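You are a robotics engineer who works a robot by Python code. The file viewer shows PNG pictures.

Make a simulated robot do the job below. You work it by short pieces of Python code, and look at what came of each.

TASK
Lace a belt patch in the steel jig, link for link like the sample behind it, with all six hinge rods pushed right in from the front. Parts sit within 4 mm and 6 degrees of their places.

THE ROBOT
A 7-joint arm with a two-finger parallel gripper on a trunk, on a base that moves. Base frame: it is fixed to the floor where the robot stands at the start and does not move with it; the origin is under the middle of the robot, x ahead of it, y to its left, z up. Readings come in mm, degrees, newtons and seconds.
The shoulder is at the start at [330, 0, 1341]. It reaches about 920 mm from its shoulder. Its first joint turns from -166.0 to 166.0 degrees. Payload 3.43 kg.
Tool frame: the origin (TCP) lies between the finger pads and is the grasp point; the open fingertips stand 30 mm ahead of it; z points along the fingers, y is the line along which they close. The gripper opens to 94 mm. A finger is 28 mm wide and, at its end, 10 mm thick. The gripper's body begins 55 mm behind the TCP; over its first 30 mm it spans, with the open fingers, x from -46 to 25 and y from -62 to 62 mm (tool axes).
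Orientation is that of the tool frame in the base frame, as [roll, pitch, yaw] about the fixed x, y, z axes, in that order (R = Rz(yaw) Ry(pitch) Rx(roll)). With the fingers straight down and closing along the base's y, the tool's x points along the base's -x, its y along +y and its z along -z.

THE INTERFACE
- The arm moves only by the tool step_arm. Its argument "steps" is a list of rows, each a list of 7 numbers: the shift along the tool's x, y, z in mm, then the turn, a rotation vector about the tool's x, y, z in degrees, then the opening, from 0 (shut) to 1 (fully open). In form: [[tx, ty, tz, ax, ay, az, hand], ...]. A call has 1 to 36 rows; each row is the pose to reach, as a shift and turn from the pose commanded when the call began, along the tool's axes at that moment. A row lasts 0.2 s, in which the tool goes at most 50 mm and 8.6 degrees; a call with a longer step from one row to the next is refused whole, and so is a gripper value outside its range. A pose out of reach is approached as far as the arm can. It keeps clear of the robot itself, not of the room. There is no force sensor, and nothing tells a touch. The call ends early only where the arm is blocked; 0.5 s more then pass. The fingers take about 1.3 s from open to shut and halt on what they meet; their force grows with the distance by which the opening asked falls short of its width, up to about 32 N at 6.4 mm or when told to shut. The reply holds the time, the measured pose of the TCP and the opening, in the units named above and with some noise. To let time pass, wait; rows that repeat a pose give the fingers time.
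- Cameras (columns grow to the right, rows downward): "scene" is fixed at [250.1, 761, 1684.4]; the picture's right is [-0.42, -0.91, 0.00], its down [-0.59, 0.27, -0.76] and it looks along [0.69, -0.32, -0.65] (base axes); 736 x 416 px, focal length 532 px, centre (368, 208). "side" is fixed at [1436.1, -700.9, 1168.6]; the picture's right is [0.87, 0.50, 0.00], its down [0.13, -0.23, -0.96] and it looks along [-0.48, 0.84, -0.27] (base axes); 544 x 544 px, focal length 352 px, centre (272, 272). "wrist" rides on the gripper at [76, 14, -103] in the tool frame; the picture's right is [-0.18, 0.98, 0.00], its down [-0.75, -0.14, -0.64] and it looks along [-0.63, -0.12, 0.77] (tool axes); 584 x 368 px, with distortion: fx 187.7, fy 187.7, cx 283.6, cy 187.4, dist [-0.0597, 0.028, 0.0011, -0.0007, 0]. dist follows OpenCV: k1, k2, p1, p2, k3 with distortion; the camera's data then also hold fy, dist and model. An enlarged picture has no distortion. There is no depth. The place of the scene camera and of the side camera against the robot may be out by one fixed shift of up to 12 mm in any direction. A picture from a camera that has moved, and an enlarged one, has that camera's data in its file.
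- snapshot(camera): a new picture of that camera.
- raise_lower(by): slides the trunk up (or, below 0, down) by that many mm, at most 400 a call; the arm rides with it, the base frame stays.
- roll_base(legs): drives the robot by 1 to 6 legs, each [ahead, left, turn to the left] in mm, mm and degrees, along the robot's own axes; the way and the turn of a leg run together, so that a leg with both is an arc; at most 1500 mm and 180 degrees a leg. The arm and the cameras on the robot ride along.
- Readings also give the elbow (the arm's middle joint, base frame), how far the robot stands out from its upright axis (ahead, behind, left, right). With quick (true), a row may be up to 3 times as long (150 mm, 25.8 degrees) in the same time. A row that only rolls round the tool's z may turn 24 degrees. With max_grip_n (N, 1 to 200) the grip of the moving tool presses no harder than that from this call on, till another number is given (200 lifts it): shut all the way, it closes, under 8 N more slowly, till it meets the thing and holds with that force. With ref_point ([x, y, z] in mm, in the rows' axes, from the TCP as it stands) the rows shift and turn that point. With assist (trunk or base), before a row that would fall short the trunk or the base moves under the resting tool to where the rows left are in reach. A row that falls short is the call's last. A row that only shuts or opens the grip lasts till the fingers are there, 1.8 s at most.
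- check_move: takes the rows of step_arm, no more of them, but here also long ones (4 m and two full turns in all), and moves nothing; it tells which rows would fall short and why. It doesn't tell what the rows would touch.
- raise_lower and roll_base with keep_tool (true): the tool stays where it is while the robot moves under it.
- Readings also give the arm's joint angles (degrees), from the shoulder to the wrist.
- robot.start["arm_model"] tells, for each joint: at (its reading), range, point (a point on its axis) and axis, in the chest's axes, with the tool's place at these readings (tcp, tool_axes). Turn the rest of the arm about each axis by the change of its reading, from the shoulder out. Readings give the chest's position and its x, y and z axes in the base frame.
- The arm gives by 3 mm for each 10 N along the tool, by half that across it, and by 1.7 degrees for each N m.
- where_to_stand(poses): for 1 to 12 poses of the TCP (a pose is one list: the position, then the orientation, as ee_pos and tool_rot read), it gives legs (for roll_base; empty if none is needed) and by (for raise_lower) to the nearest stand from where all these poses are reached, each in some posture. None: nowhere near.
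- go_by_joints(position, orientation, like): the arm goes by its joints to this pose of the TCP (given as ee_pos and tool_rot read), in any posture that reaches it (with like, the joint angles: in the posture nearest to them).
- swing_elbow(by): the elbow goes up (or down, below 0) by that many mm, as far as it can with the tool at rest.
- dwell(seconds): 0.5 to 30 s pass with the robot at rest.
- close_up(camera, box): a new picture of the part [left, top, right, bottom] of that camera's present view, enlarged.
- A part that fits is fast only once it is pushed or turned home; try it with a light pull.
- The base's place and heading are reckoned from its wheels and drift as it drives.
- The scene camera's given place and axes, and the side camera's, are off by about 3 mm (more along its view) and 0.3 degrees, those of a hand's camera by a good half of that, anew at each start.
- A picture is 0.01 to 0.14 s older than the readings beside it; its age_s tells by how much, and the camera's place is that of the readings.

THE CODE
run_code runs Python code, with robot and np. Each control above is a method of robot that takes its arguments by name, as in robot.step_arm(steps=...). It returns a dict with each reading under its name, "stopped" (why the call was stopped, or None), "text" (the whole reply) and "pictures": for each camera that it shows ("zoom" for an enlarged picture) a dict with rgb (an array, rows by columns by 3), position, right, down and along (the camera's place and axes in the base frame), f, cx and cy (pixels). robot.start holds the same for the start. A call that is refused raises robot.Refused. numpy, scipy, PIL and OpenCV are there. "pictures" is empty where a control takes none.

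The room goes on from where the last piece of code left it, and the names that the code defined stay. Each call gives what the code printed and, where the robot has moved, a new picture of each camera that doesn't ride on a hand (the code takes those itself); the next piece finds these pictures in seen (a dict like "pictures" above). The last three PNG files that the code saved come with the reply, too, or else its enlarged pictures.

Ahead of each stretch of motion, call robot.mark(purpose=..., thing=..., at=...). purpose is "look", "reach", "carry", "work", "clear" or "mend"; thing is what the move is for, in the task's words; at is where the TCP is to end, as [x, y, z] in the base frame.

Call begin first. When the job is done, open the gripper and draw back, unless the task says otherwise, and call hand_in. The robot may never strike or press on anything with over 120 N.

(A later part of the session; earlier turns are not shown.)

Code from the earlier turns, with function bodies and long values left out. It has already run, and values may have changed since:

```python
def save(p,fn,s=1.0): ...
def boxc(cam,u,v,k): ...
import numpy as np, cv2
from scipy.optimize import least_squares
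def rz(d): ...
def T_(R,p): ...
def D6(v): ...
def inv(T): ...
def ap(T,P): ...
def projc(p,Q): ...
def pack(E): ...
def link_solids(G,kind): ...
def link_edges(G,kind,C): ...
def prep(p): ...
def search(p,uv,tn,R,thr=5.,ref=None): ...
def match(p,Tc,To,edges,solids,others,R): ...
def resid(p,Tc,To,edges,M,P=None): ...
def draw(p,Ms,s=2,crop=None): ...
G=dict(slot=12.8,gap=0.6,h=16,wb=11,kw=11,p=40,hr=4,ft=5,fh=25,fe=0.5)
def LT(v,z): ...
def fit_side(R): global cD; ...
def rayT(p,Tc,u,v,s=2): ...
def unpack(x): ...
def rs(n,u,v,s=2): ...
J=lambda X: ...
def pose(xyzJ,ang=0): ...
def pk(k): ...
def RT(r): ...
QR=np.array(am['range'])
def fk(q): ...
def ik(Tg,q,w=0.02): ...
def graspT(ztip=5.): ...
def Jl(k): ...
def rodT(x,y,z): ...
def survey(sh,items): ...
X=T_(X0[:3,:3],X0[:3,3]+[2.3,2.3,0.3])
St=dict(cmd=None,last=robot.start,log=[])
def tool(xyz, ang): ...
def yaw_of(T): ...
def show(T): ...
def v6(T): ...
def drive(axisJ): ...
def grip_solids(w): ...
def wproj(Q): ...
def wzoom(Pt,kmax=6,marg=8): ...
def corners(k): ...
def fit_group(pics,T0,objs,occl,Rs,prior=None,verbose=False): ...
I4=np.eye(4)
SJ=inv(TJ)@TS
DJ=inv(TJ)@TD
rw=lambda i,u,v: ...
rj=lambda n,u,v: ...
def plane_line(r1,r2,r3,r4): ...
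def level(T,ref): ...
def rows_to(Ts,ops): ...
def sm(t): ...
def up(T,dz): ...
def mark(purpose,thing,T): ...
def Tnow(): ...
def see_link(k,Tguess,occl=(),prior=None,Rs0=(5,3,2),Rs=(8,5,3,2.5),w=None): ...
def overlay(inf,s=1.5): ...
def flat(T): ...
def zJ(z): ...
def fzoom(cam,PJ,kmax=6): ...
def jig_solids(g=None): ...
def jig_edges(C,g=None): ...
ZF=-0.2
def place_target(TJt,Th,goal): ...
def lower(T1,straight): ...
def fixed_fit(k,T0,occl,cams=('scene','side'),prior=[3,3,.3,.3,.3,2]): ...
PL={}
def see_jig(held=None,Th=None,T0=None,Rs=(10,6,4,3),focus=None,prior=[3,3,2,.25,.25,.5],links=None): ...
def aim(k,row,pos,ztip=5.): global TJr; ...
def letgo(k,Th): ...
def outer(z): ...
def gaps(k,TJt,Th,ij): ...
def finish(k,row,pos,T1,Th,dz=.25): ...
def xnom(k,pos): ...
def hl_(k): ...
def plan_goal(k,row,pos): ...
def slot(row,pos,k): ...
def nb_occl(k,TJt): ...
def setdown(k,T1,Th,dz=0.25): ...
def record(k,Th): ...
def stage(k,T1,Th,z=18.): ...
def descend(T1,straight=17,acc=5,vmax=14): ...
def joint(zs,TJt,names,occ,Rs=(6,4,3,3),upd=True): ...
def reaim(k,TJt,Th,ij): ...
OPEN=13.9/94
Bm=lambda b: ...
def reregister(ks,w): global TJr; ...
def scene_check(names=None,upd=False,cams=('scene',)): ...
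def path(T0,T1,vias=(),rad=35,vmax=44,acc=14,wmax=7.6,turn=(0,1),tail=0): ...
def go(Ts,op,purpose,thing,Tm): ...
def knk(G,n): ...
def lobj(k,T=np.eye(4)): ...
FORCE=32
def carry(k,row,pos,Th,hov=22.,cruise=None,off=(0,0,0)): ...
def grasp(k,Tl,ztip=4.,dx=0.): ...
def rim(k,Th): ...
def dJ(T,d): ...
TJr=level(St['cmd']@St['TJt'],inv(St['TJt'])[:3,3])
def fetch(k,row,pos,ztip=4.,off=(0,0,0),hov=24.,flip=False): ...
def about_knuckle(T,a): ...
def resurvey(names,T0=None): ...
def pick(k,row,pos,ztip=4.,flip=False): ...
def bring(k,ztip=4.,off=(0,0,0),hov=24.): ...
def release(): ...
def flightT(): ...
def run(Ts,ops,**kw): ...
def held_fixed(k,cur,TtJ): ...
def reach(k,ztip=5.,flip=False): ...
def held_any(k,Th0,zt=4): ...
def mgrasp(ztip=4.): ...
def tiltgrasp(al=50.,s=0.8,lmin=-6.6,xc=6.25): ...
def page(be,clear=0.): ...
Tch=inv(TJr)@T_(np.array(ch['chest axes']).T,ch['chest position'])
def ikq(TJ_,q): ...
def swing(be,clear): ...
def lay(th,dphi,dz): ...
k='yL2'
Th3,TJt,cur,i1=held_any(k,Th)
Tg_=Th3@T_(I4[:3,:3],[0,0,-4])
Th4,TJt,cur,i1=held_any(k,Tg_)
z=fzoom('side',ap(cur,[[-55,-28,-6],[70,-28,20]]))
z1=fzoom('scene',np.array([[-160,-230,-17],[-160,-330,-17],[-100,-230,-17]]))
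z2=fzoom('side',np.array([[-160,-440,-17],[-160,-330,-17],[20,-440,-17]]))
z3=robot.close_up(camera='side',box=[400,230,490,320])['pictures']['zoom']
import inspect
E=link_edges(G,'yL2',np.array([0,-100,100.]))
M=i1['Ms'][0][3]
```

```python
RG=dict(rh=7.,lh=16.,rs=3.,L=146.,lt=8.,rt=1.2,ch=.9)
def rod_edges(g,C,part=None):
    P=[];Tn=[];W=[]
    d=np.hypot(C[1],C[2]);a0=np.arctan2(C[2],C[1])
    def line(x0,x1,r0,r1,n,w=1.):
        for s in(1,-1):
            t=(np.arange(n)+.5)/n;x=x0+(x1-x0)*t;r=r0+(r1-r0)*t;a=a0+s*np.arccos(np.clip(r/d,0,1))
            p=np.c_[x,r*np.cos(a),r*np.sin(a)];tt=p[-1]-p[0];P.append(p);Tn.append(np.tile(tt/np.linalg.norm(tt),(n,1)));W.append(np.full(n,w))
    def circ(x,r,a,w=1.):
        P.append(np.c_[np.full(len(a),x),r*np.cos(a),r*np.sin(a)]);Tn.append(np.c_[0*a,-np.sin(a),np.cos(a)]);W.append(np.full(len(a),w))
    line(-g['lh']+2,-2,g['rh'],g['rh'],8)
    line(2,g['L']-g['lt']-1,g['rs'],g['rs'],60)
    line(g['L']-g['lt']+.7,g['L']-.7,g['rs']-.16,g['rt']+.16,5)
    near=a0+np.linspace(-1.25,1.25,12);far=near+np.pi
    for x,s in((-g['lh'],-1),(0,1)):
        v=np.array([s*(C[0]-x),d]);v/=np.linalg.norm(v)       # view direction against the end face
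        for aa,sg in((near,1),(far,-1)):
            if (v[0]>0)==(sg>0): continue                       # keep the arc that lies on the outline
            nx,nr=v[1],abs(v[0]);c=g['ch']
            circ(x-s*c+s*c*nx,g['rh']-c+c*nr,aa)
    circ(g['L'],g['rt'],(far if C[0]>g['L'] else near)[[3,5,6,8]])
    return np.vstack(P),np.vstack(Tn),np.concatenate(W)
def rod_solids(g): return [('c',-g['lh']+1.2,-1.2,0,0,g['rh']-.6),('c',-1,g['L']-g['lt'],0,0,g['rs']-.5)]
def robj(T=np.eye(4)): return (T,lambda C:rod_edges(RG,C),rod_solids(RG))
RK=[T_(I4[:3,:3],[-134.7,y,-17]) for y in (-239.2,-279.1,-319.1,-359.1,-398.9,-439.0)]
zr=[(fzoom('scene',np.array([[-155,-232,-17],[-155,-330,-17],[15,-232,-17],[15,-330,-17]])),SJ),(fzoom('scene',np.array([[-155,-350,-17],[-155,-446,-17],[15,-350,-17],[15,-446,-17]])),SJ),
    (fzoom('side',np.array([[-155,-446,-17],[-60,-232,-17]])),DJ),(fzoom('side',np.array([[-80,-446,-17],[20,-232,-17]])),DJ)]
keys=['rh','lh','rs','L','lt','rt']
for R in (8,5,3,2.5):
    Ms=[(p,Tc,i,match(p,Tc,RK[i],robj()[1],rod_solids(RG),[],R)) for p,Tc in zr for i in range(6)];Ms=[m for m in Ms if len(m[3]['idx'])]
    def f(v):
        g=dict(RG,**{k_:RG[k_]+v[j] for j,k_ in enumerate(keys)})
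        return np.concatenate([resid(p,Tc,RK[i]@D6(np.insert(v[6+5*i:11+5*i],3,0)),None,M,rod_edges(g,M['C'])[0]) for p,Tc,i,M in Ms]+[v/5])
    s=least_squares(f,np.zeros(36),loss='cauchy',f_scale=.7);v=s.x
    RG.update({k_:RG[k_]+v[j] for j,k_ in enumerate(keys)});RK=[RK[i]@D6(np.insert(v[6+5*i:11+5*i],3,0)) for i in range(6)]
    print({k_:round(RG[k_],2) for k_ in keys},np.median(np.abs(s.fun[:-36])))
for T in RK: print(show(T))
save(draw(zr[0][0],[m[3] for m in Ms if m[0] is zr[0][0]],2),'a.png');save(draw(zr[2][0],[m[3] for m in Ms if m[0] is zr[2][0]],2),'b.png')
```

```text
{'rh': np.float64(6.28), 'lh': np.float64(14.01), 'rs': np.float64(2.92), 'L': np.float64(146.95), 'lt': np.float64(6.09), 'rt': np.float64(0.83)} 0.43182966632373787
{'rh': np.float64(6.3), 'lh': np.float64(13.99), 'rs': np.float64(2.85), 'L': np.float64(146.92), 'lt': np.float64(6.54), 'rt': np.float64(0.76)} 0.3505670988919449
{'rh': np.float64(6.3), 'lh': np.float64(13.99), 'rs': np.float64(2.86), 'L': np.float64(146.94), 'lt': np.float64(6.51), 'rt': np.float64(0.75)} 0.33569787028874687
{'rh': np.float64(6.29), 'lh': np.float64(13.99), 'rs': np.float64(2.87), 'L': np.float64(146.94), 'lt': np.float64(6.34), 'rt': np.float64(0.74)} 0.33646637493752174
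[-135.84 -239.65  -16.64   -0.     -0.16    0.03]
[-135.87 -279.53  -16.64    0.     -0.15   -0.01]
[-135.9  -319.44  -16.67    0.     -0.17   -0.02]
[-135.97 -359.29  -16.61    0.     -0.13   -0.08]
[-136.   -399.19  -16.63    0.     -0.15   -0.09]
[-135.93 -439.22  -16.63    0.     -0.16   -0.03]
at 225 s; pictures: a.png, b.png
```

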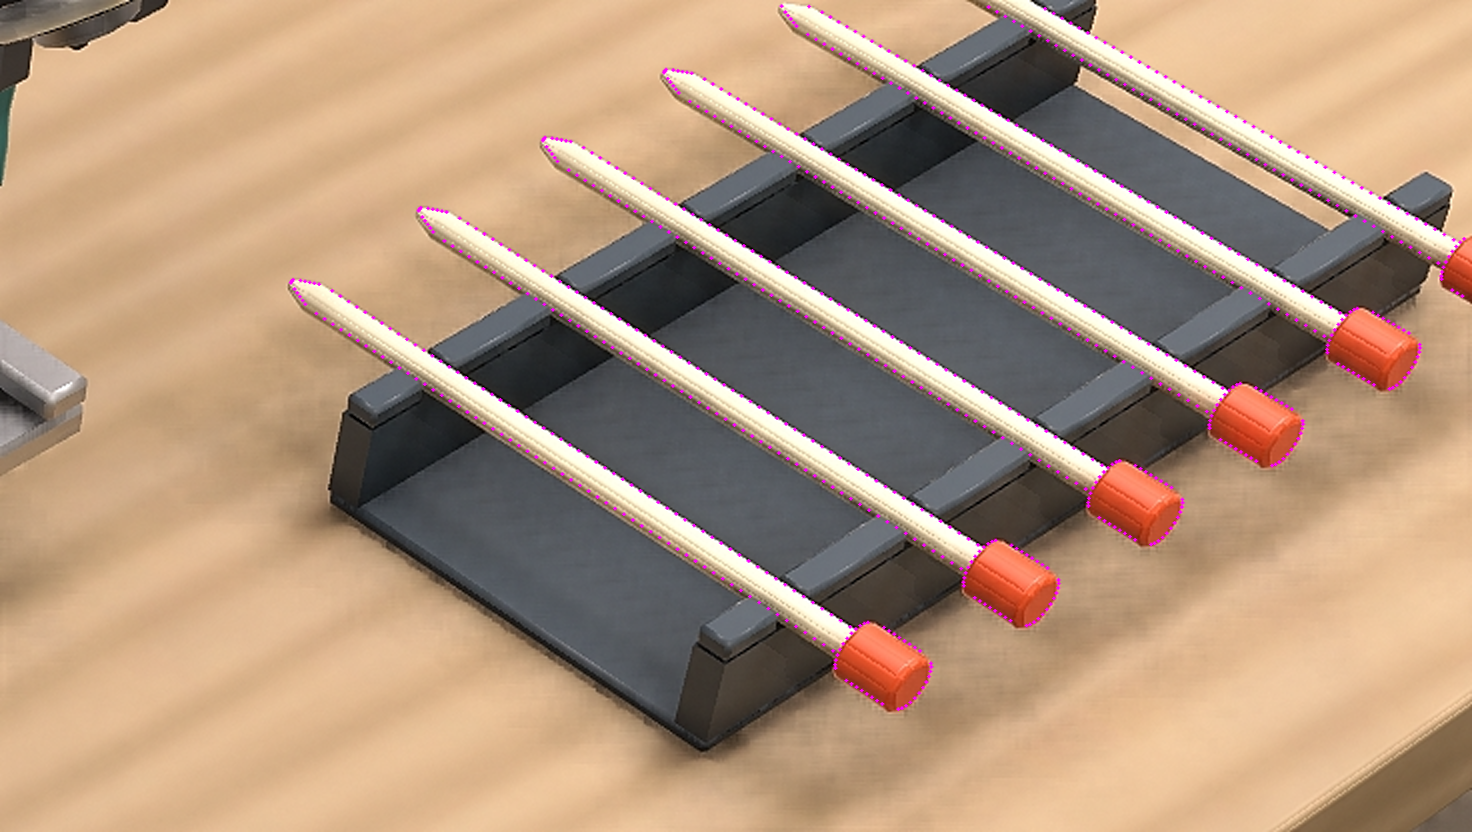

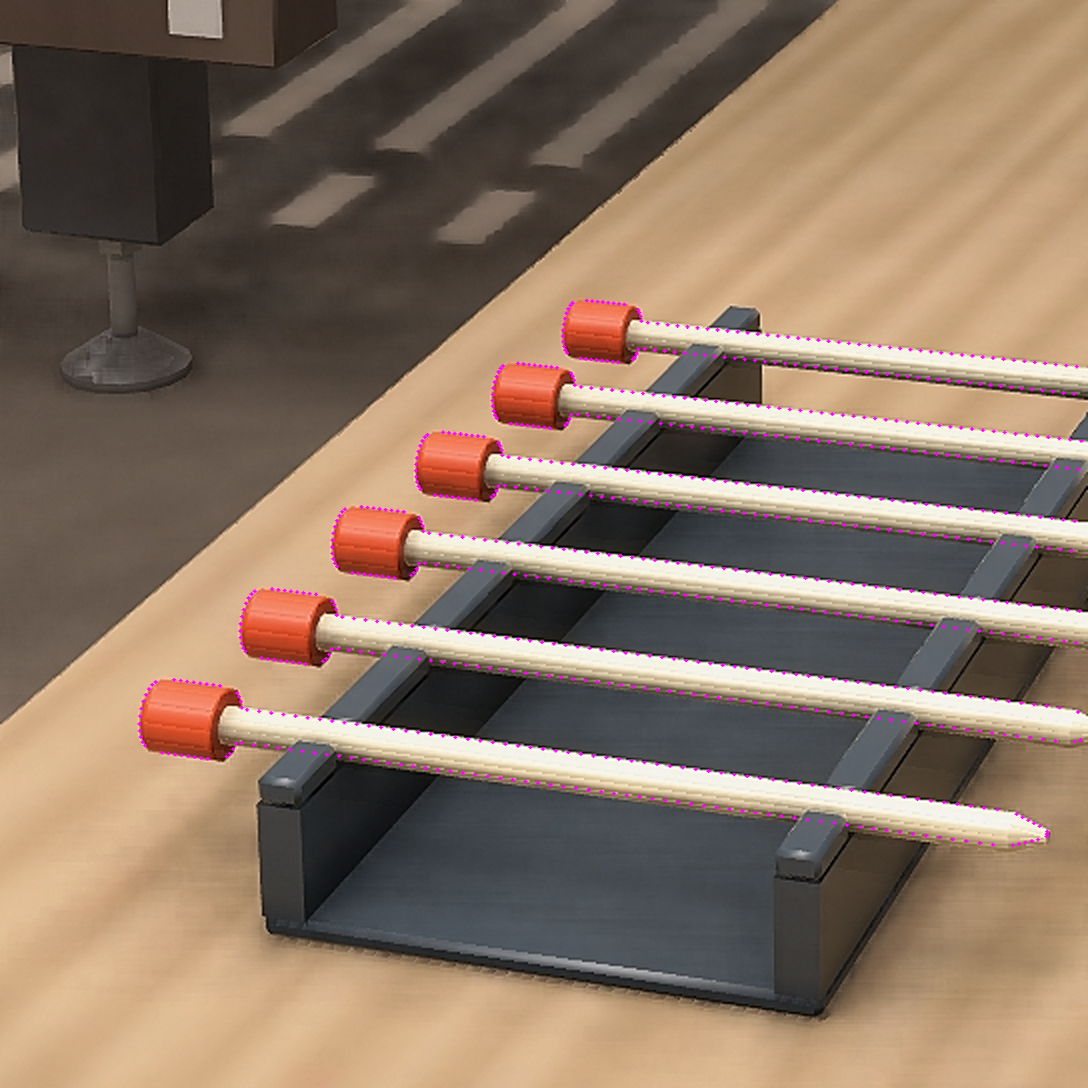

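```python
print(St['last']['text'])
print(show(Tch))
TchB=Tch.copy()
qn=np.array(St['last']['joint angles'],float)
def rodgrasp(hd=0.,back=1.5,ztip=4.):
    "tool pose in the rod frame (origin: shoulder of the head)"
    return tool([-14-back,0,30-ztip],hd)
for sh in ([-520,-170],[-560,-170],[-500,-120]):
  Tch=TchB.copy();Tch[:2,3]+=np.array(sh)-[-294,-235]
  for hd in (0,180):
    print('shoulder',sh,'heading',hd);q=qn.copy()
    for nm,P in (('now',None),('rack1',[-136,-239,-17]),('pre1',[-150,100,7.7]),('home1',[4,100,7.7]),('rack6',[-136,-439,-17]),('pre6',[-150,-100,7.7]),('home6',[4,-100,7.7])):
        Tg=tool([47+sh[0]+294,-146+sh[1]+235,64],90) if P is None else T_(I4[:3,:3],P)@rodgrasp(hd)
        if nm=='rack1':
            for f_ in (.25,.5,.75): q,e=ikq(tool(Tg[:3,3],90+(hd-90)*f_),q)
        q,e=ikq(Tg,q);el=ap(Tch,fk(q)[1]);print('  ',nm,np.round(q),round(e,1),'elbow',np.round(el[3]),'wrist',np.round(el[5]))
Tch=TchB
```

```text
time: 224.6
ee_pos: [1099.6, 143.5, 902.9]
tool_rot: [-179.8, -0.1, 103.3]
grip_width: 11.6
joint angles: [-71.8, 73.8, 115.4, 108.3, -65.6, -72.7, 46.7]
elbow: [849.0, 322.0, 1222.9]
trunk travel left (down, up): [-535.0, 75.0]
robot x, y, heading: [468.5, -104.4, 13.8]
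stands out: [771.0, 450.0, 399.0, 320.0]
chest position: [788.6, -25.7, 1341.4]
chest axes: [[0.9702, 0.2424, -0.0002], [-0.2424, 0.9702, -0.0001], [0.0001, 0.0001, 1.0]]
[-294.14 -235.27  476.2    -0.01    0.01    0.12]
shoulder [-520, -170] heading 0
   now [-81.  58. 101. 112. -56. -93.  56.] 0.0 elbow [-435.  130.  272.] wrist [-179.  -81.  269.]
   rack1 [-55.  51. 100. 103. -49. -91. 129.] 0.0 elbow [-329.   40.  235.] wrist [-151. -239.  214.]
   pre1 [-88.  70. 106.  90. -69. -75. 172.] 0.0 elbow [-472.  173.  339.] wrist [-165.  100.  239.]
   home1 [-60.  80. 116.  63. -90. -61. 172.] 23.2 elbow [-310.  127.  397.] wrist [-23.  80. 241.]
   rack6 [-15.  62. 100.  86. -62. -79. 104.] 0.0 elbow [-198. -122.  295.] wrist [-151. -439.  214.]
   pre6 [-78.  54. 101. 108. -52. -92. 147.] 0.0 elbow [-422.  110.  252.] wrist [-165. -100.  239.]
   home6 [-51.  68. 100.  75. -71. -76. 152.] 0.0 elbow [-277.   73.  332.] wrist [ -11. -100.  239.]
shoulder [-520, -170] heading 180
   now [-81.  58. 101. 112. -56. -93.  56.] 0.0 elbow [-435.  130.  272.] wrist [-179.  -81.  269.]
   rack1 [-55.  50. 100. 103. -49. -91. -51.] 0.0 elbow [-332.   39.  232.] wrist [-152. -239.  214.]
   pre1 [-90.  63. 100.  91. -63. -81.  -5.] 0.0 elbow [-484.  159.  305.] wrist [-166.  100.  239.]
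   home1 [-62.  71. 100.  56. -79. -72.   2.] 0.0 elbow [-322.  119.  349.] wrist [-12. 100. 239.]
   rack6 [-15.  61. 100.  86. -62. -79. -76.] 0.0 elbow [-200. -121.  292.] wrist [-152. -439.  214.]
   pre6 [-78.  54. 101. 108. -52. -92. -33.] 0.0 elbow [-422.  110.  251.] wrist [-166. -100.  239.]
   home6 [-51.  68. 100.  75. -71. -76. -28.] 0.0 elbow [-277.   73.  332.] wrist [ -12. -100.  239.]
shoulder [-560, -170] heading 0
   now [-81.  58. 101. 112. -56. -93.  56.] 0.0 elbow [-475.  130.  272.] wrist [-219.  -81.  269.]
   rack1 [-48.  57. 100.  95. -56. -84. 129.] 0.0 elbow [-329.   35.  268.] wrist [-151. -239.  214.]
   pre1 [-80.  74. 109.  83. -75. -70. 172.] 0.0 elbow [-464.  171.  360.] wrist [-165.  100.  239.]
   home1 [-55.  79. 115.  56. -90. -62. 172.] 37.1 elbow [-325.  107.  392.] wrist [-33.  69. 243.]
   rack6 [-13.  64. 100.  78. -66. -76. 110.] 0.0 elbow [-229. -132.  310.] wrist [-151. -439.  214.]
   pre6 [-69.  59. 101. 100. -58. -86. 145.] 0.0 elbow [-416.  113.  282.] wrist [-165. -100.  239.]
   home6 [-45.  70. 100.  64. -76. -73. 157.] 0.0 elbow [-288.   47.  344.] wrist [ -11. -100.  239.]
shoulder [-560, -170] heading 180
   now [-81.  58. 101. 112. -56. -93.  56.] 0.0 elbow [-475.  130.  272.] wrist [-219.  -81.  269.]
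   rack1 [-49.  56. 100.  95. -56. -85. -51.] 0.0 elbow [-331.   35.  266.] wrist [-152. -239.  214.]
   pre1 [-83.  66. 100.  83. -67. -78.  -5.] 0.0 elbow [-481.  159.  321.] wrist [-166.  100.  239.]
   home1 [-53.  72. 100.  43. -84. -70.   7.] 0.0 elbow [-321.   88.  354.] wrist [-12. 100. 239.]
   rack6 [-13.  64. 100.  78. -66. -76. -70.] 0.0 elbow [-230. -132.  309.] wrist [-152. -439.  214.]
   pre6 [-69.  59. 101. 100. -58. -86. -35.] 0.0 elbow [-416.  113.  281.] wrist [-166. -100.  239.]
   home6 [-45.  70. 100.  64. -76. -73. -23.] 0.0 elbow [-288.   47.  344.] wrist [ -12. -100.  239.]
shoulder [-500, -120] heading 0
   now [-81.  58. 101. 112. -56. -93.  56.] 0.0 elbow [-415.  180.  272.] wrist [-159.  -31.  269.]
   rack1 [-48.  49. 100. 104. -48. -92. 121.] 0.0 elbow [-290.   62.  229.] wrist [-151. -239.  214.]
   pre1 [-93.  59. 100. 100. -57. -87. 169.] 0.0 elbow [-480.  195.  278.] wrist [-165.  100.  239.]
   home1 [-64.  69. 100.  69. -74. -74. 172.] 0.0 elbow [-317.  174.  339.] wrist [-11. 100. 239.]
   rack6 [ -6.  63. 100.  82. -64. -78.  99.] 0.0 elbow [-172. -120.  300.] wrist [-151. -439.  214.]
   pre6 [-76.  49. 102. 113. -48. -96. 141.] 0.0 elbow [-397.  137.  228.] wrist [-165. -100.  239.]
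   home6 [-49.  66.  99.  81. -68. -78. 144.] 0.0 elbow [-252.  111.  323.] wrist [ -11. -100.  239.]
shoulder [-500, -120] heading 180
   now [-81.  58. 101. 112. -56. -93.  56.] 0.0 elbow [-415.  180.  272.] wrist [-159.  -31.  269.]
   rack1 [-49.  48. 100. 104. -47. -93. -58.] 0.0 elbow [-294.   61.  225.] wrist [-152. -239.  214.]
   pre1 [-93.  59. 100. 100. -57. -87. -11.] 0.0 elbow [-481.  195.  278.] wrist [-166.  100.  239.]
   home1 [-64.  69. 100.  69. -74. -74.  -8.] 0.0 elbow [-317.  174.  339.] wrist [-12. 100. 239.]
   rack6 [ -6.  63. 100.  82. -64. -78. -81.] 0.0 elbow [-172. -120.  300.] wrist [-152. -439.  214.]
   pre6 [-76.  49. 102. 113. -48. -96. -39.] 0.0 elbow [-397.  137.  227.] wrist [-166. -100.  239.]
   home6 [-49.  66.  99.  81. -68. -78. -36.] 0.0 elbow [-252.  111.  323.] wrist [ -12. -100.  239.]
at 225 s; pictures: none, as the robot has not moved
```

```python
for sh in ([-490,-60],[-470,-30],[-480,0],[-450,-60]):
  Tch=TchB.copy();Tch[:2,3]+=np.array(sh)-[-294,-235];hd=0
  print('shoulder',sh,'heading',hd);q=qn.copy()
  for nm,P in (('now',None),('rack1',[-136,-239,-17]),('pre1',[-150,100,7.7]),('home1',[4,100,7.7]),('rack6',[-136,-439,-17]),('pre6',[-150,-100,7.7]),('home6',[4,-100,7.7])):
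        Tg=tool([47+sh[0]+294,-146+sh[1]+235,64],90) if P is None else T_(I4[:3,:3],P)@rodgrasp(hd)
        if nm=='rack1':
            for f_ in (.25,.5,.75): q,e=ikq(tool(Tg[:3,3],90+(hd-90)*f_),q)
        q,e=ikq(Tg,q);el=ap(Tch,fk(q)[1]);print('  ',nm,np.round(q),round(e,1),'elbow',np.round(el[3]),'wrist',np.round(el[5]))
Tch=TchB
```

```text
shoulder [-490, -60] heading 0
   now [-81.  58. 101. 112. -56. -93.  56.] 0.0 elbow [-405.  240.  272.] wrist [-149.   29.  269.]
   rack1 [-36.  52. 100. 101. -51. -89. 111.] 0.0 elbow [-236.   80.  243.] wrist [-151. -239.  214.]
   pre1 [-93.  53. 101. 108. -52. -92. 162.] 0.0 elbow [-468.  235.  249.] wrist [-165.  100.  239.]
   home1 [-63.  68. 100.  77. -70. -76. 162.] 0.0 elbow [-303.  226.  329.] wrist [-11. 100. 239.]
   rack6 [  5.  65. 100.  73. -68. -74.  97.] 0.0 elbow [-160. -125.  315.] wrist [-151. -439.  214.]
   pre6 [-67.  48. 103. 115. -47. -98. 131.] 0.0 elbow [-353.  173.  220.] wrist [-165. -100.  239.]
   home6 [-43.  66.  99.  83. -67. -78. 136.] 0.0 elbow [-221.  143.  319.] wrist [ -11. -100.  239.]
shoulder [-470, -30] heading 0
   now [-81.  58. 101. 112. -56. -93.  56.] 0.0 elbow [-385.  270.  272.] wrist [-129.   59.  269.]
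   rack1 [-31.  52. 100. 102. -50. -89. 106.] 0.0 elbow [-206.   87.  241.] wrist [-151. -239.  214.]
   pre1 [-97.  48. 102. 114. -47. -98. 161.] 0.0 elbow [-466.  240.  220.] wrist [-165.  100.  239.]
   home1 [-64.  66.  99.  84. -66. -79. 156.] 0.0 elbow [-292.  256.  317.] wrist [-11. 100. 239.]
   rack6 [ 10.  66. 100.  70. -70. -74.  94.] 0.0 elbow [-146. -126.  319.] wrist [-151. -439.  214.]
   pre6 [ -65.   45.  104.  117.  -44. -100.  127.] 0.0 elbow [-332.  186.  206.] wrist [-165. -100.  239.]
   home6 [-42.  65.  99.  87. -65. -80. 131.] 0.0 elbow [-198.  163.  311.] wrist [ -11. -100.  239.]
shoulder [-480, 0] heading 0
   now [-81.  58. 101. 112. -56. -93.  56.] 0.0 elbow [-395.  300.  272.] wrist [-139.   89.  269.]
   rack1 [-23.  56. 100.  97. -55. -85. 102.] 0.0 elbow [-188.   87.  262.] wrist [-151. -239.  214.]
   pre1 [-91.  48. 102. 114. -47. -98. 156.] 0.0 elbow [-450.  269.  221.] wrist [-165.  100.  239.]
   home1 [-60.  66.  99.  83. -67. -79. 153.] 0.0 elbow [-282.  273.  318.] wrist [-11. 100. 239.]
   rack6 [ 16.  67. 100.  62. -74. -72.  98.] 0.0 elbow [-164. -129.  328.] wrist [-151. -439.  214.]
   pre6 [-56.  48. 102. 114. -47. -97. 120.] 0.0 elbow [-298.  204.  223.] wrist [-165. -100.  239.]
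   home6 [-36.  66.  99.  83. -67. -79. 129.] 0.0 elbow [-188.  168.  319.] wrist [ -11. -100.  239.]
shoulder [-450, -60] heading 0
   now [-81.  58. 101. 112. -56. -93.  56.] 0.0 elbow [-365.  240.  272.] wrist [-109.   29.  269.]
   rack1 [-42.  44. 100. 109. -43. -96. 112.] 0.0 elbow [-238.   82.  205.] wrist [-151. -239.  214.]
   pre1 [-105.   46.  102.  115.  -45.  -99.  169.] 0.0 elbow [-481.  201.  212.] wrist [-165.  100.  239.]
   home1 [-70.  65.  99.  86. -65. -80. 160.] 0.0 elbow [-302.  240.  312.] wrist [-11. 100. 239.]
   rack6 [  4.  63. 100.  80. -65. -77.  91.] 0.0 elbow [-126. -122.  304.] wrist [-151. -439.  214.]
   pre6 [ -77.   42.  107.  122.  -41. -103.  133.] 0.0 elbow [-360.  166.  194.] wrist [-165. -100.  239.]
   home6 [-49.  62.  99.  92. -62. -83. 133.] 0.0 elbow [-208.  160.  299.] wrist [ -11. -100.  239.]
at 225 s; pictures: none, as the robot has not moved
```

```python
T1=up(St['cmd'],30)
mark('clear','long grey link',T1);r=run(path(St['cmd'],T1,acc=5,vmax=14),OPEN)
Th5,TJt,cur,i1=held_any(k,inv(St['cmd'])@TJr@PL[k])
print(show(cur))
assert abs(cur[2,3]-ZF)<1.2 and np.hypot(cur[0,3]-54,cur[1,3]+119.3)<1.5
PL[k]=T_(rz(yaw_of(cur)),[cur[0,3],cur[1,3],ZF])
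save(overlay(i1,1.2),'a.png')
mark('reach','hinge rod',TJr@RK[0]@rodgrasp(0,2.2,3.7))
r=drive([-846,-30])
w=robot.snapshot(camera='wrist')['pictures']['wrist'];save(w,'b.png',1.6)
```

```text
t 226.0 J [  48.88 -146.84   67.9  -179.9    -0.2    89.49] err [ 0.12  1.39 -0.21  0.1   0.2   0.11] w 13.7 q [-72.  76. 113. 111. -68. -75.  46.] stopped None
held [  54.   -119.16   -0.48   -0.15   -0.06   -0.02] far knuckle [ 54.   -99.14   7.37] near [  53.99 -139.14    7.47] 0.19 0.32
[  54.   -119.16   -0.48   -0.15   -0.06   -0.02]
leg [-221.69458217020417, 204.52022392828871, 0.11028900754068793]
time: 228.7
ee_pos: [837.8, 287.7, 933.1]
tool_rot: [-179.9, -0.2, 103.4]
grip_width: 13.7
joint angles: [-72.2, 76.2, 112.8, 111.2, -68.2, -74.9, 45.9]
elbow: [583.5, 470.2, 1239.0]
trunk travel left (down, up): [-536.0, 74.0]
robot x, y, heading: [204.5, 35.5, 14.4]
stands out: [772.0, 450.0, 404.0, 316.0]
chest position: [527.2, 117.2, 1340.7]
chest axes: [[0.9698, 0.2437, -0.0002], [-0.2437, 0.9698, -0.0002], [0.0001, 0.0003, 1.0]]
at 229 s; pictures: scene, side, a.png, b.png
```

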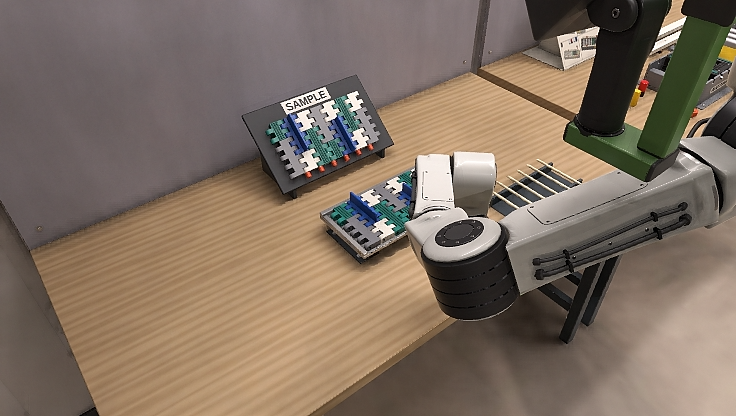

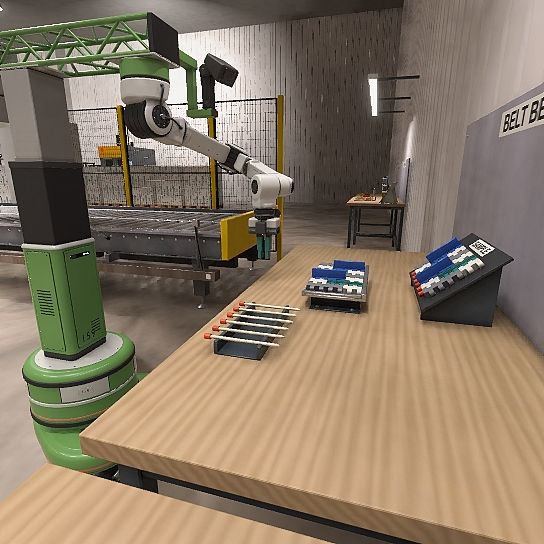

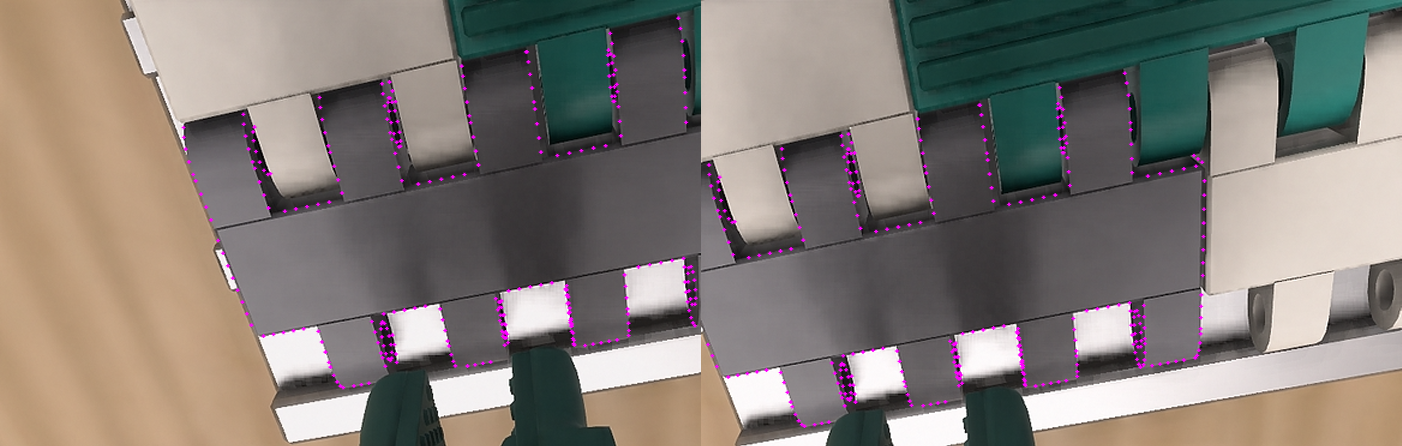

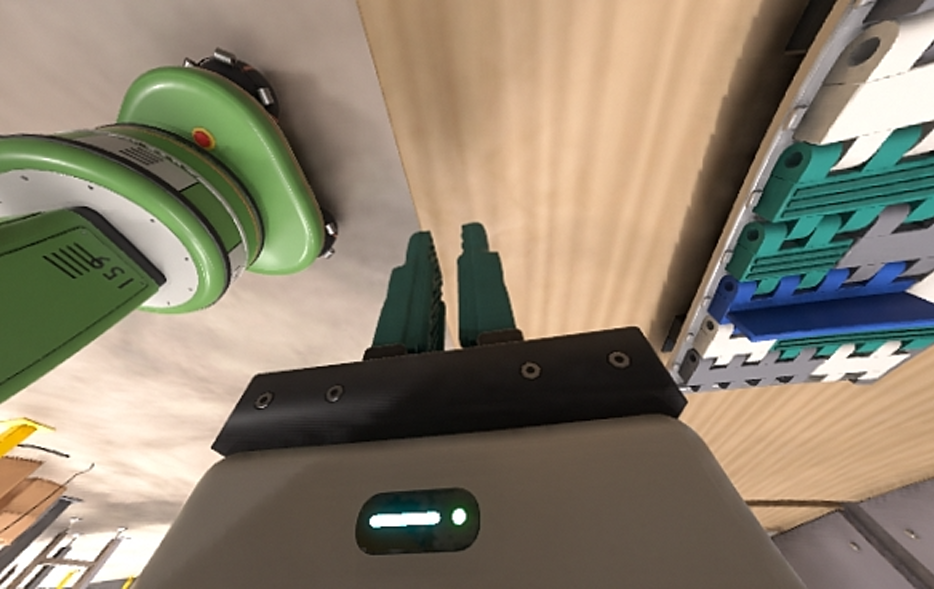

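```python
T0=inv(St['cmd'])@TJr;occ=[(I4,grip_solids(13.7))]
objs=[(I4,jig_edges,jig_solids())]+[lobj(j,PL[j]) for j in PL if PL[j][0,3]<60]
T1,inf=fit_group([(w,X)],T0,objs,occ,[5,4,3,2,1.5],prior=[10,10,2,.3,.3,1])
zs=[wzoom(ap(T1,g),marg=3) for g in ([[-3,140,0],[30,140,16],[-3,40,0],[30,40,16]],[[-3,50,0],[40,50,16],[-3,-140,0],[40,-140,16]])]
T2,inf=fit_group([(z,X) for z in zs],T1,objs,occ,[6,4,3,3],prior=[5,5,2,.3,.3,1]);inf['zs']=zs
print('shift',v6(inv(TJr)@St['cmd']@T1),v6(inv(TJr)@St['cmd']@T2),inf['n'],inf['nv'],inf['e'])
save(overlay(inf,1.5),'a.png')
```

```text
shift [ 4.29 -1.89  1.25 -0.33  0.55 -0.28] [ 3.94 -1.11  1.66 -0.07  0.09 -0.31] 974 1046 0.35
at 229 s; pictures: a.png
```

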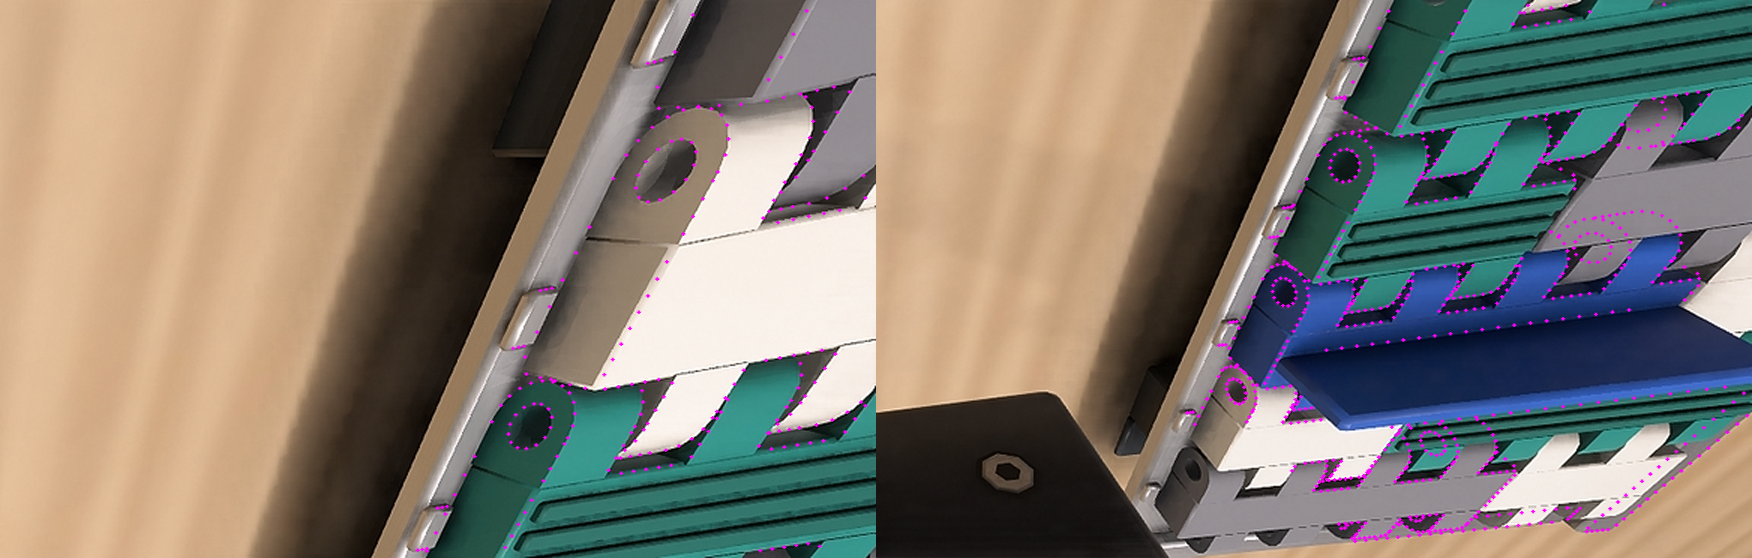

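```python
TJr_old=TJr.copy();TJr=level(St['cmd']@T2,[5,30,8]);print(v6(inv(TJr_old)@TJr))
zs=[wzoom(ap(T2,[[4,y-8,0],[4,y+8,16]]),marg=1) for y in (101,62,20,-20)]
save(np.vstack([np.hstack([zs[0]['rgb'],zs[1]['rgb']]),np.hstack([zs[2]['rgb'],zs[3]['rgb']])]),'a.png',1.5)
```

```text
[ 3.95 -1.1   1.61  0.    0.   -0.31]
at 229 s; pictures: a.png
```

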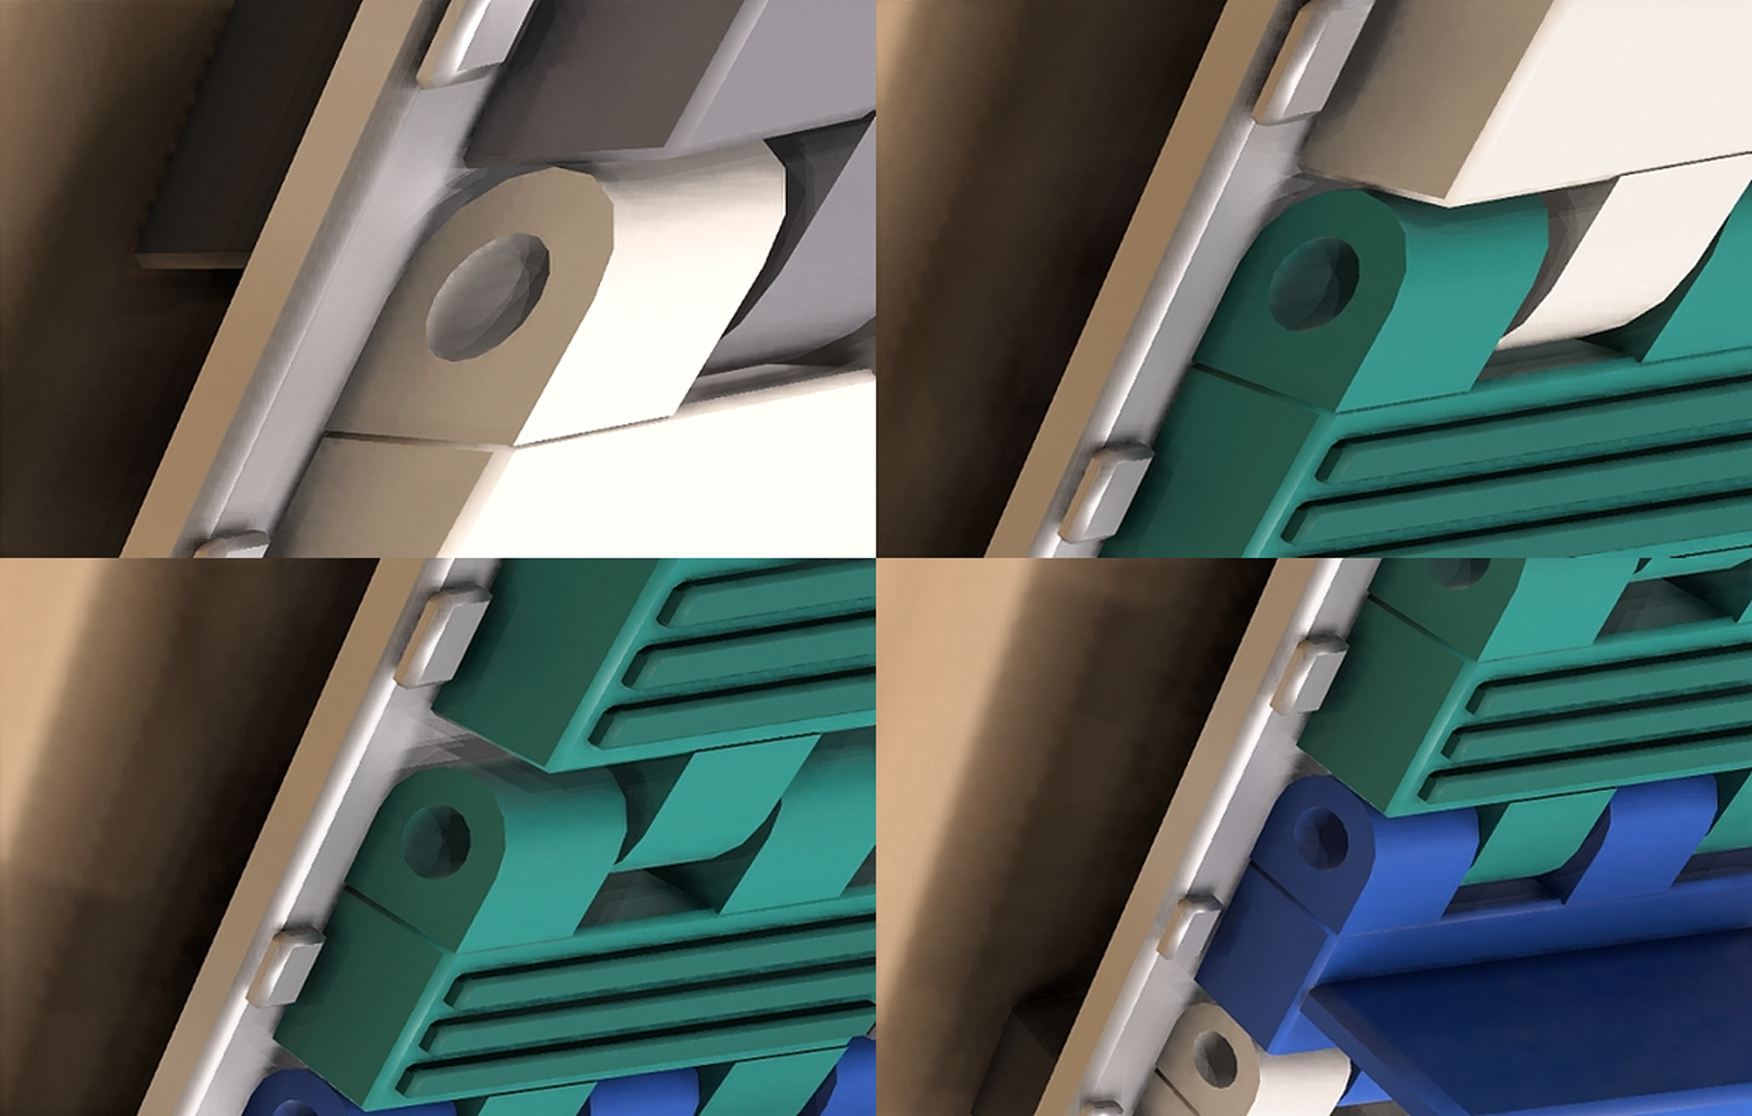

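```python
ROPEN=22/94
RGR=rodgrasp(0,2.2,3.7)
RK=[T_(I4[:3,:3],T[:3,3]) for T in RK]
def see_rack(n,Rs=(10,6,4,3)):
    "jig frame in the tool, from the rods n.. that are still in the rack"
    T0=inv(St['cmd'])@TJr;occ=[(I4,grip_solids(St['last']['grip_width']))]
    ids=[i for i in range(n,min(n+3,6))];objs=[robj(RK[i]) for i in ids]
    w=robot.snapshot(camera='wrist')['pictures']['wrist']
    T1,inf=fit_group([(w,X)],T0,objs,occ,[5,3,2,1.5],prior=[5,5,1.5,.2,.2,1])
    y=RK[n][1,3];zs=[wzoom(ap(T1,[[-152,y+9,-17],[-152,y-50,-17],[-100,y+9,-17],[-100,y-50,-17]]),marg=2),wzoom(ap(T1,[[-105,y+9,-17],[-105,y-50,-17],[-50,y+9,-17],[-50,y-50,-17]]),marg=2)]
    if len(ids)>2: zs.append(wzoom(ap(T1,[[-152,y-70,-17],[-152,y-90,-17],[-60,y-70,-17],[-60,y-90,-17]]),marg=2))
    T2,inf=fit_group([(z,X) for z in zs],T1,objs,occ,Rs,prior=[3,3,1.,.1,.1,1]);inf['zs']=zs
    print('rod from the grasp',v6(T2@RK[n]@RGR),'shift',v6(inv(TJr@RK[n])@St['cmd']@T2@RK[n]),inf['n'],inf['nv'],inf['e'])
    return T2,inf
Tg=TJr@RK[0]@RGR;T1=up(Tg,22);T0=St['cmd']
Ts=path(T0,T1,vias=[[*T1[:2,3],T0[2,3]]],rad=[(140,T0[2,3]-T1[2,3]-8)],turn=(0,16),acc=12,tail=8)
r=go(Ts,ROPEN,'reach','hinge rod',Tg)
TJt,inf=see_rack(0);save(overlay(inf,1),'a.png');save(inf['zs'][0],'b.png',2)
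```

```text
t 233.0 J [-153.53 -241.85   32.28  179.9    -0.1     0.  ] err [-1.48  2.2  -0.62 -0.1   0.1  -0.  ] w 22.0 q [-22.  73. 111.  96. -70. -72. 101.] stopped None
rod from the grasp [-0.65  0.13 22.4   0.57  1.27  0.1 ] shift [-0.07  0.1  -0.03  0.57 -1.27 -0.1 ] 414 415 0.52
at 233 s; pictures: scene, side, a.png, b.png
```

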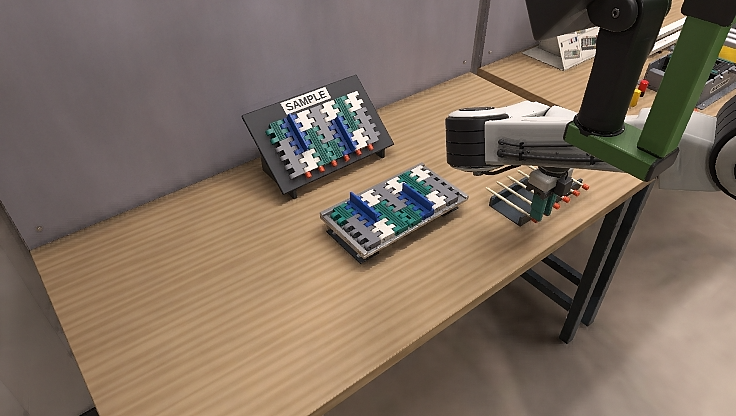

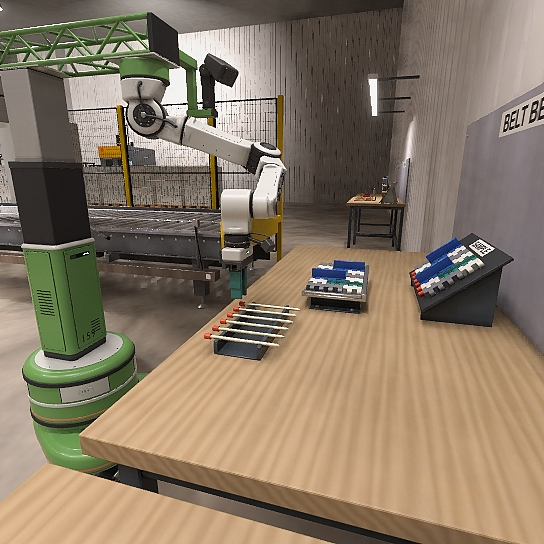

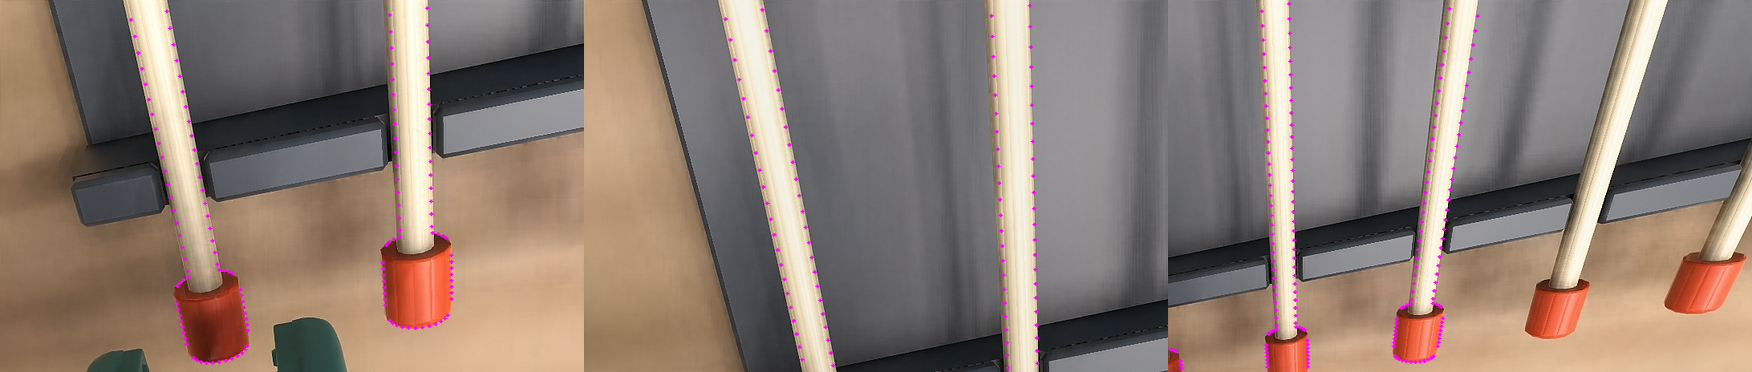

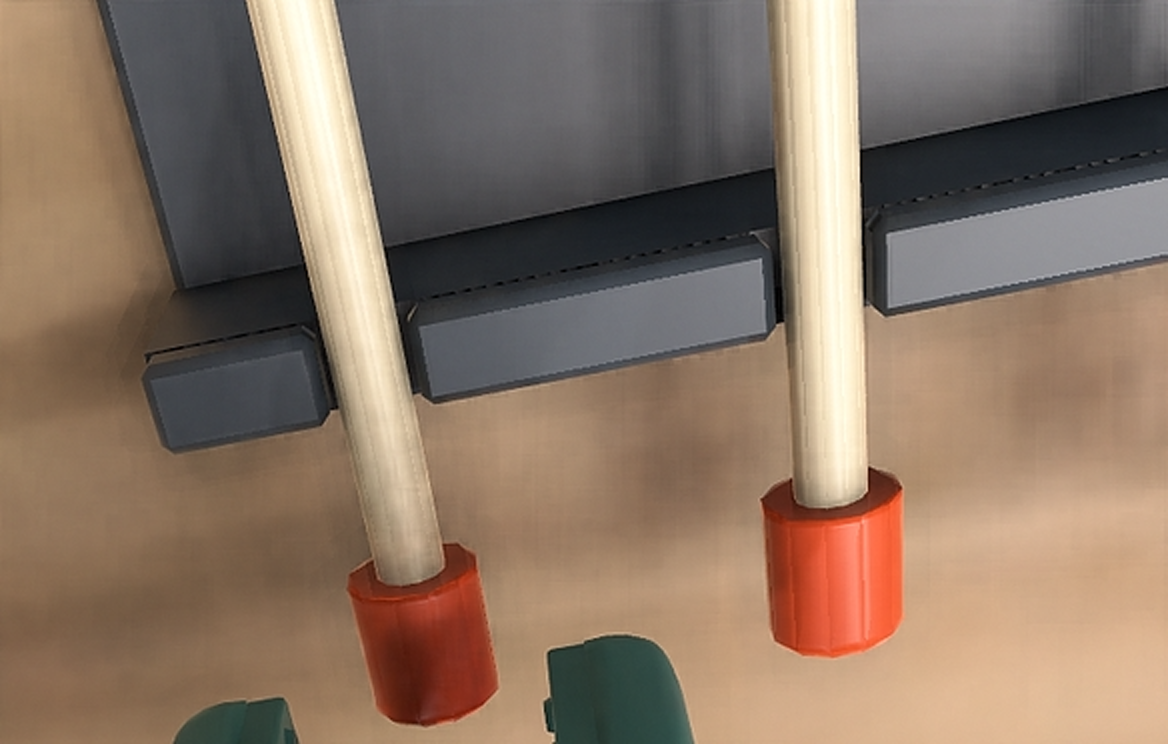

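```python
RG['rs']=3.45;RG['rh']=6.4
T=T_(inv(St['cmd'])[:3,:3]@TJr[:3,:3],ap(TJt,RK[0][:3,3])-inv(St['cmd'])[:3,:3]@TJr[:3,:3]@RK[0][:3,3])@RK[0]
occ=[(I4,grip_solids(22))];zs=inf['zs'];keys=['rh','lh','rs']
for R in (5,3,2.5,2):
    Ms=[(p,i,match(p,X,T@inv(RK[0])@RK[i],robj()[1],rod_solids(RG),occ,R)) for p in zs for i in range(5)];Ms=[m for m in Ms if len(m[2]['idx'])]
    def f(v):
        g=dict(RG,**{k_:RG[k_]+v[j] for j,k_ in enumerate(keys)})
        return np.concatenate([resid(p,X,T@D6(v[3:])@inv(RK[0])@RK[i],None,M,rod_edges(g,M['C'])[0]) for p,i,M in Ms]+[v/3])
    s=least_squares(f,np.zeros(9),loss='cauchy',f_scale=.7);v=s.x
    RG.update({k_:RG[k_]+v[j] for j,k_ in enumerate(keys)});T=T@D6(v[3:])
    print({k_:round(RG[k_],2) for k_ in keys},np.median(np.abs(s.fun[:-9])),v6(T@RGR))
save(np.hstack([draw(z,[m[2] for m in Ms if m[0] is z],1.5) for z in zs[:2]]),'a.png')
```

```text
{'rh': np.float64(6.27), 'lh': np.float64(13.96), 'rs': np.float64(3.34)} 0.15131963326880316 [-0.15 -0.07 22.52  0.3  -0.13  0.  ]
{'rh': np.float64(6.27), 'lh': np.float64(13.99), 'rs': np.float64(3.35)} 0.10563447446233859 [-0.13 -0.08 22.52  0.3  -0.15  0.  ]
{'rh': np.float64(6.27), 'lh': np.float64(13.99), 'rs': np.float64(3.35)} 0.10499882567958511 [-0.13 -0.08 22.52  0.29 -0.16  0.  ]
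{'rh': np.float64(6.27), 'lh': np.float64(13.99), 'rs': np.float64(3.35)} 0.10339412047456592 [-0.13 -0.08 22.52  0.29 -0.16  0.  ]
at 233 s; pictures: a.png
```

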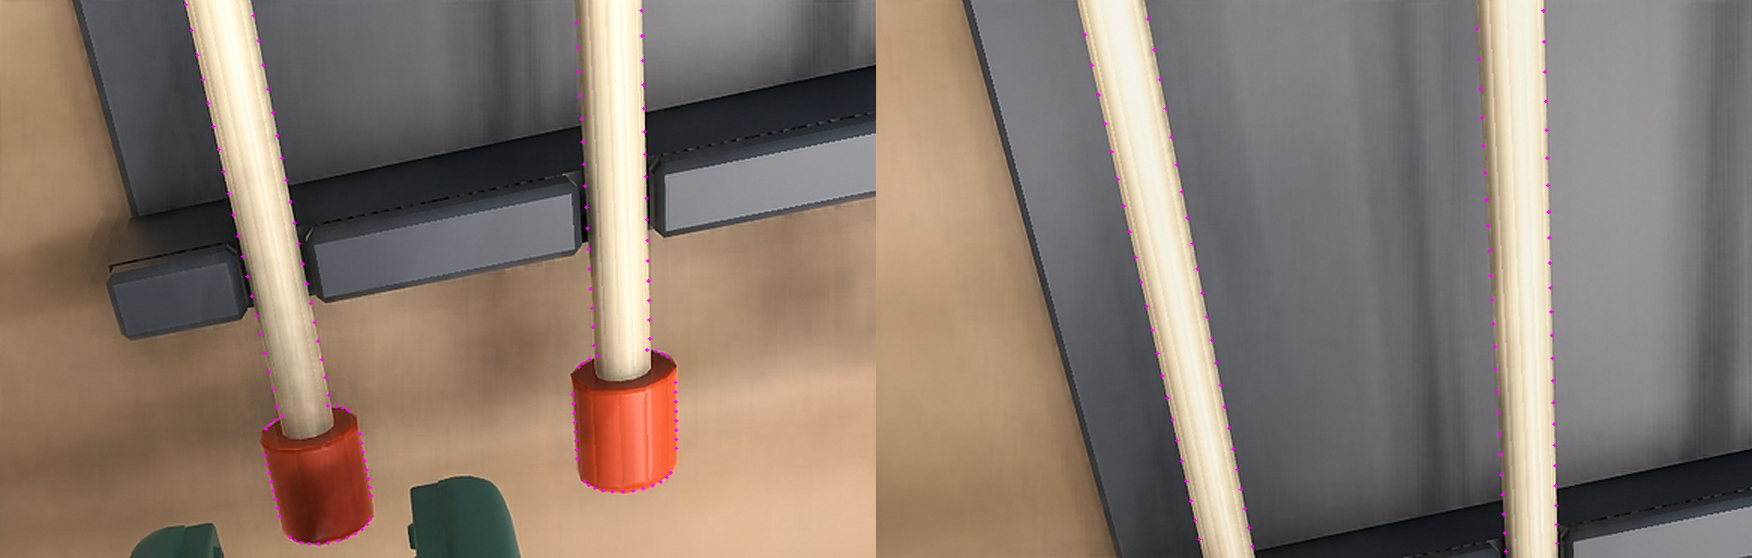

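```python
for i in range(6):
    Tq,iq=fit_group(zr,RK[i],[robj()],[],[4,3,2.5,2],prior=[3,3,3,.01,2,2]);print(i,show(Tq),ap(Tq,[147,0,0]),iq['e'])
def see_rod(Th0,occl=(),Rs=(8,5,3,2.5),prior=[3,2,1.,.01,.6,2]):
    occ=[(I4,grip_solids(St['last']['grip_width']))]+list(occl)
    zs=[wzoom(ap(Th0,[[-14,-9,0],[-14,9,0],[30,-9,0],[30,9,0]]),marg=2),wzoom(ap(Th0,[[30,-9,0],[30,9,0],[72,-9,0],[72,9,0]]),marg=2)]
    T,inf=fit_group([(z,X) for z in zs],Th0,[robj()],occ,Rs,prior=prior);inf['zs']=zs;return T,inf
Tg=flat(St['cmd']@T@RGR);Tg=tool(Tg[:3,3],yaw_of(St['cmd']))
Ts=path(St['cmd'],Tg,acc=4,vmax=10)
mark('reach','hinge rod',Tg)
r=run(Ts+[Tg],[ROPEN]*len(Ts)+[0.],max_grip_n=FORCE)
Th,inf=see_rod(inv(RGR));print('in hand',v6(RGR@Th),inf['n'],inf['e']);save(overlay(inf,1.5),'a.png')
z=fzoom('side',np.array([[-175,-240,-25],[-120,-240,15]]));save(z,'b.png',1.4)
```

```text
0 [-135.89 -239.32  -16.99    0.     -0.     -0.04] [  11.11 -239.42  -16.98] 0.14
1 [-135.93 -279.25  -16.96   -0.      0.01   -0.05] [  11.07 -279.37  -16.98] 0.17
2 [-135.94 -319.17  -16.96   -0.     -0.     -0.03] [  11.06 -319.26  -16.96] 0.15
3 [-135.98 -359.06  -16.96   -0.      0.     -0.05] [  11.02 -359.19  -16.96] 0.15
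4 [-135.99 -399.    -16.97   -0.     -0.     -0.03] [  11.01 -399.07  -16.97] 0.15
5 [-136.05 -438.87  -16.99    0.     -0.01   -0.07] [  10.95 -439.05  -16.95] 0.09
t 235.0 J [-151.93 -240.79    8.68  179.9     0.      0.  ] err [ 0.24  1.22  0.46 -0.1   0.   -0.  ] w 11.4 q [-22.  71. 112.  93. -68. -70. 102.] stopped None
in hand [-0.33 -0.26 -0.06  0.    0.11 -0.23] 74 0.05
at 235 s; pictures: scene, side, a.png, b.png
```

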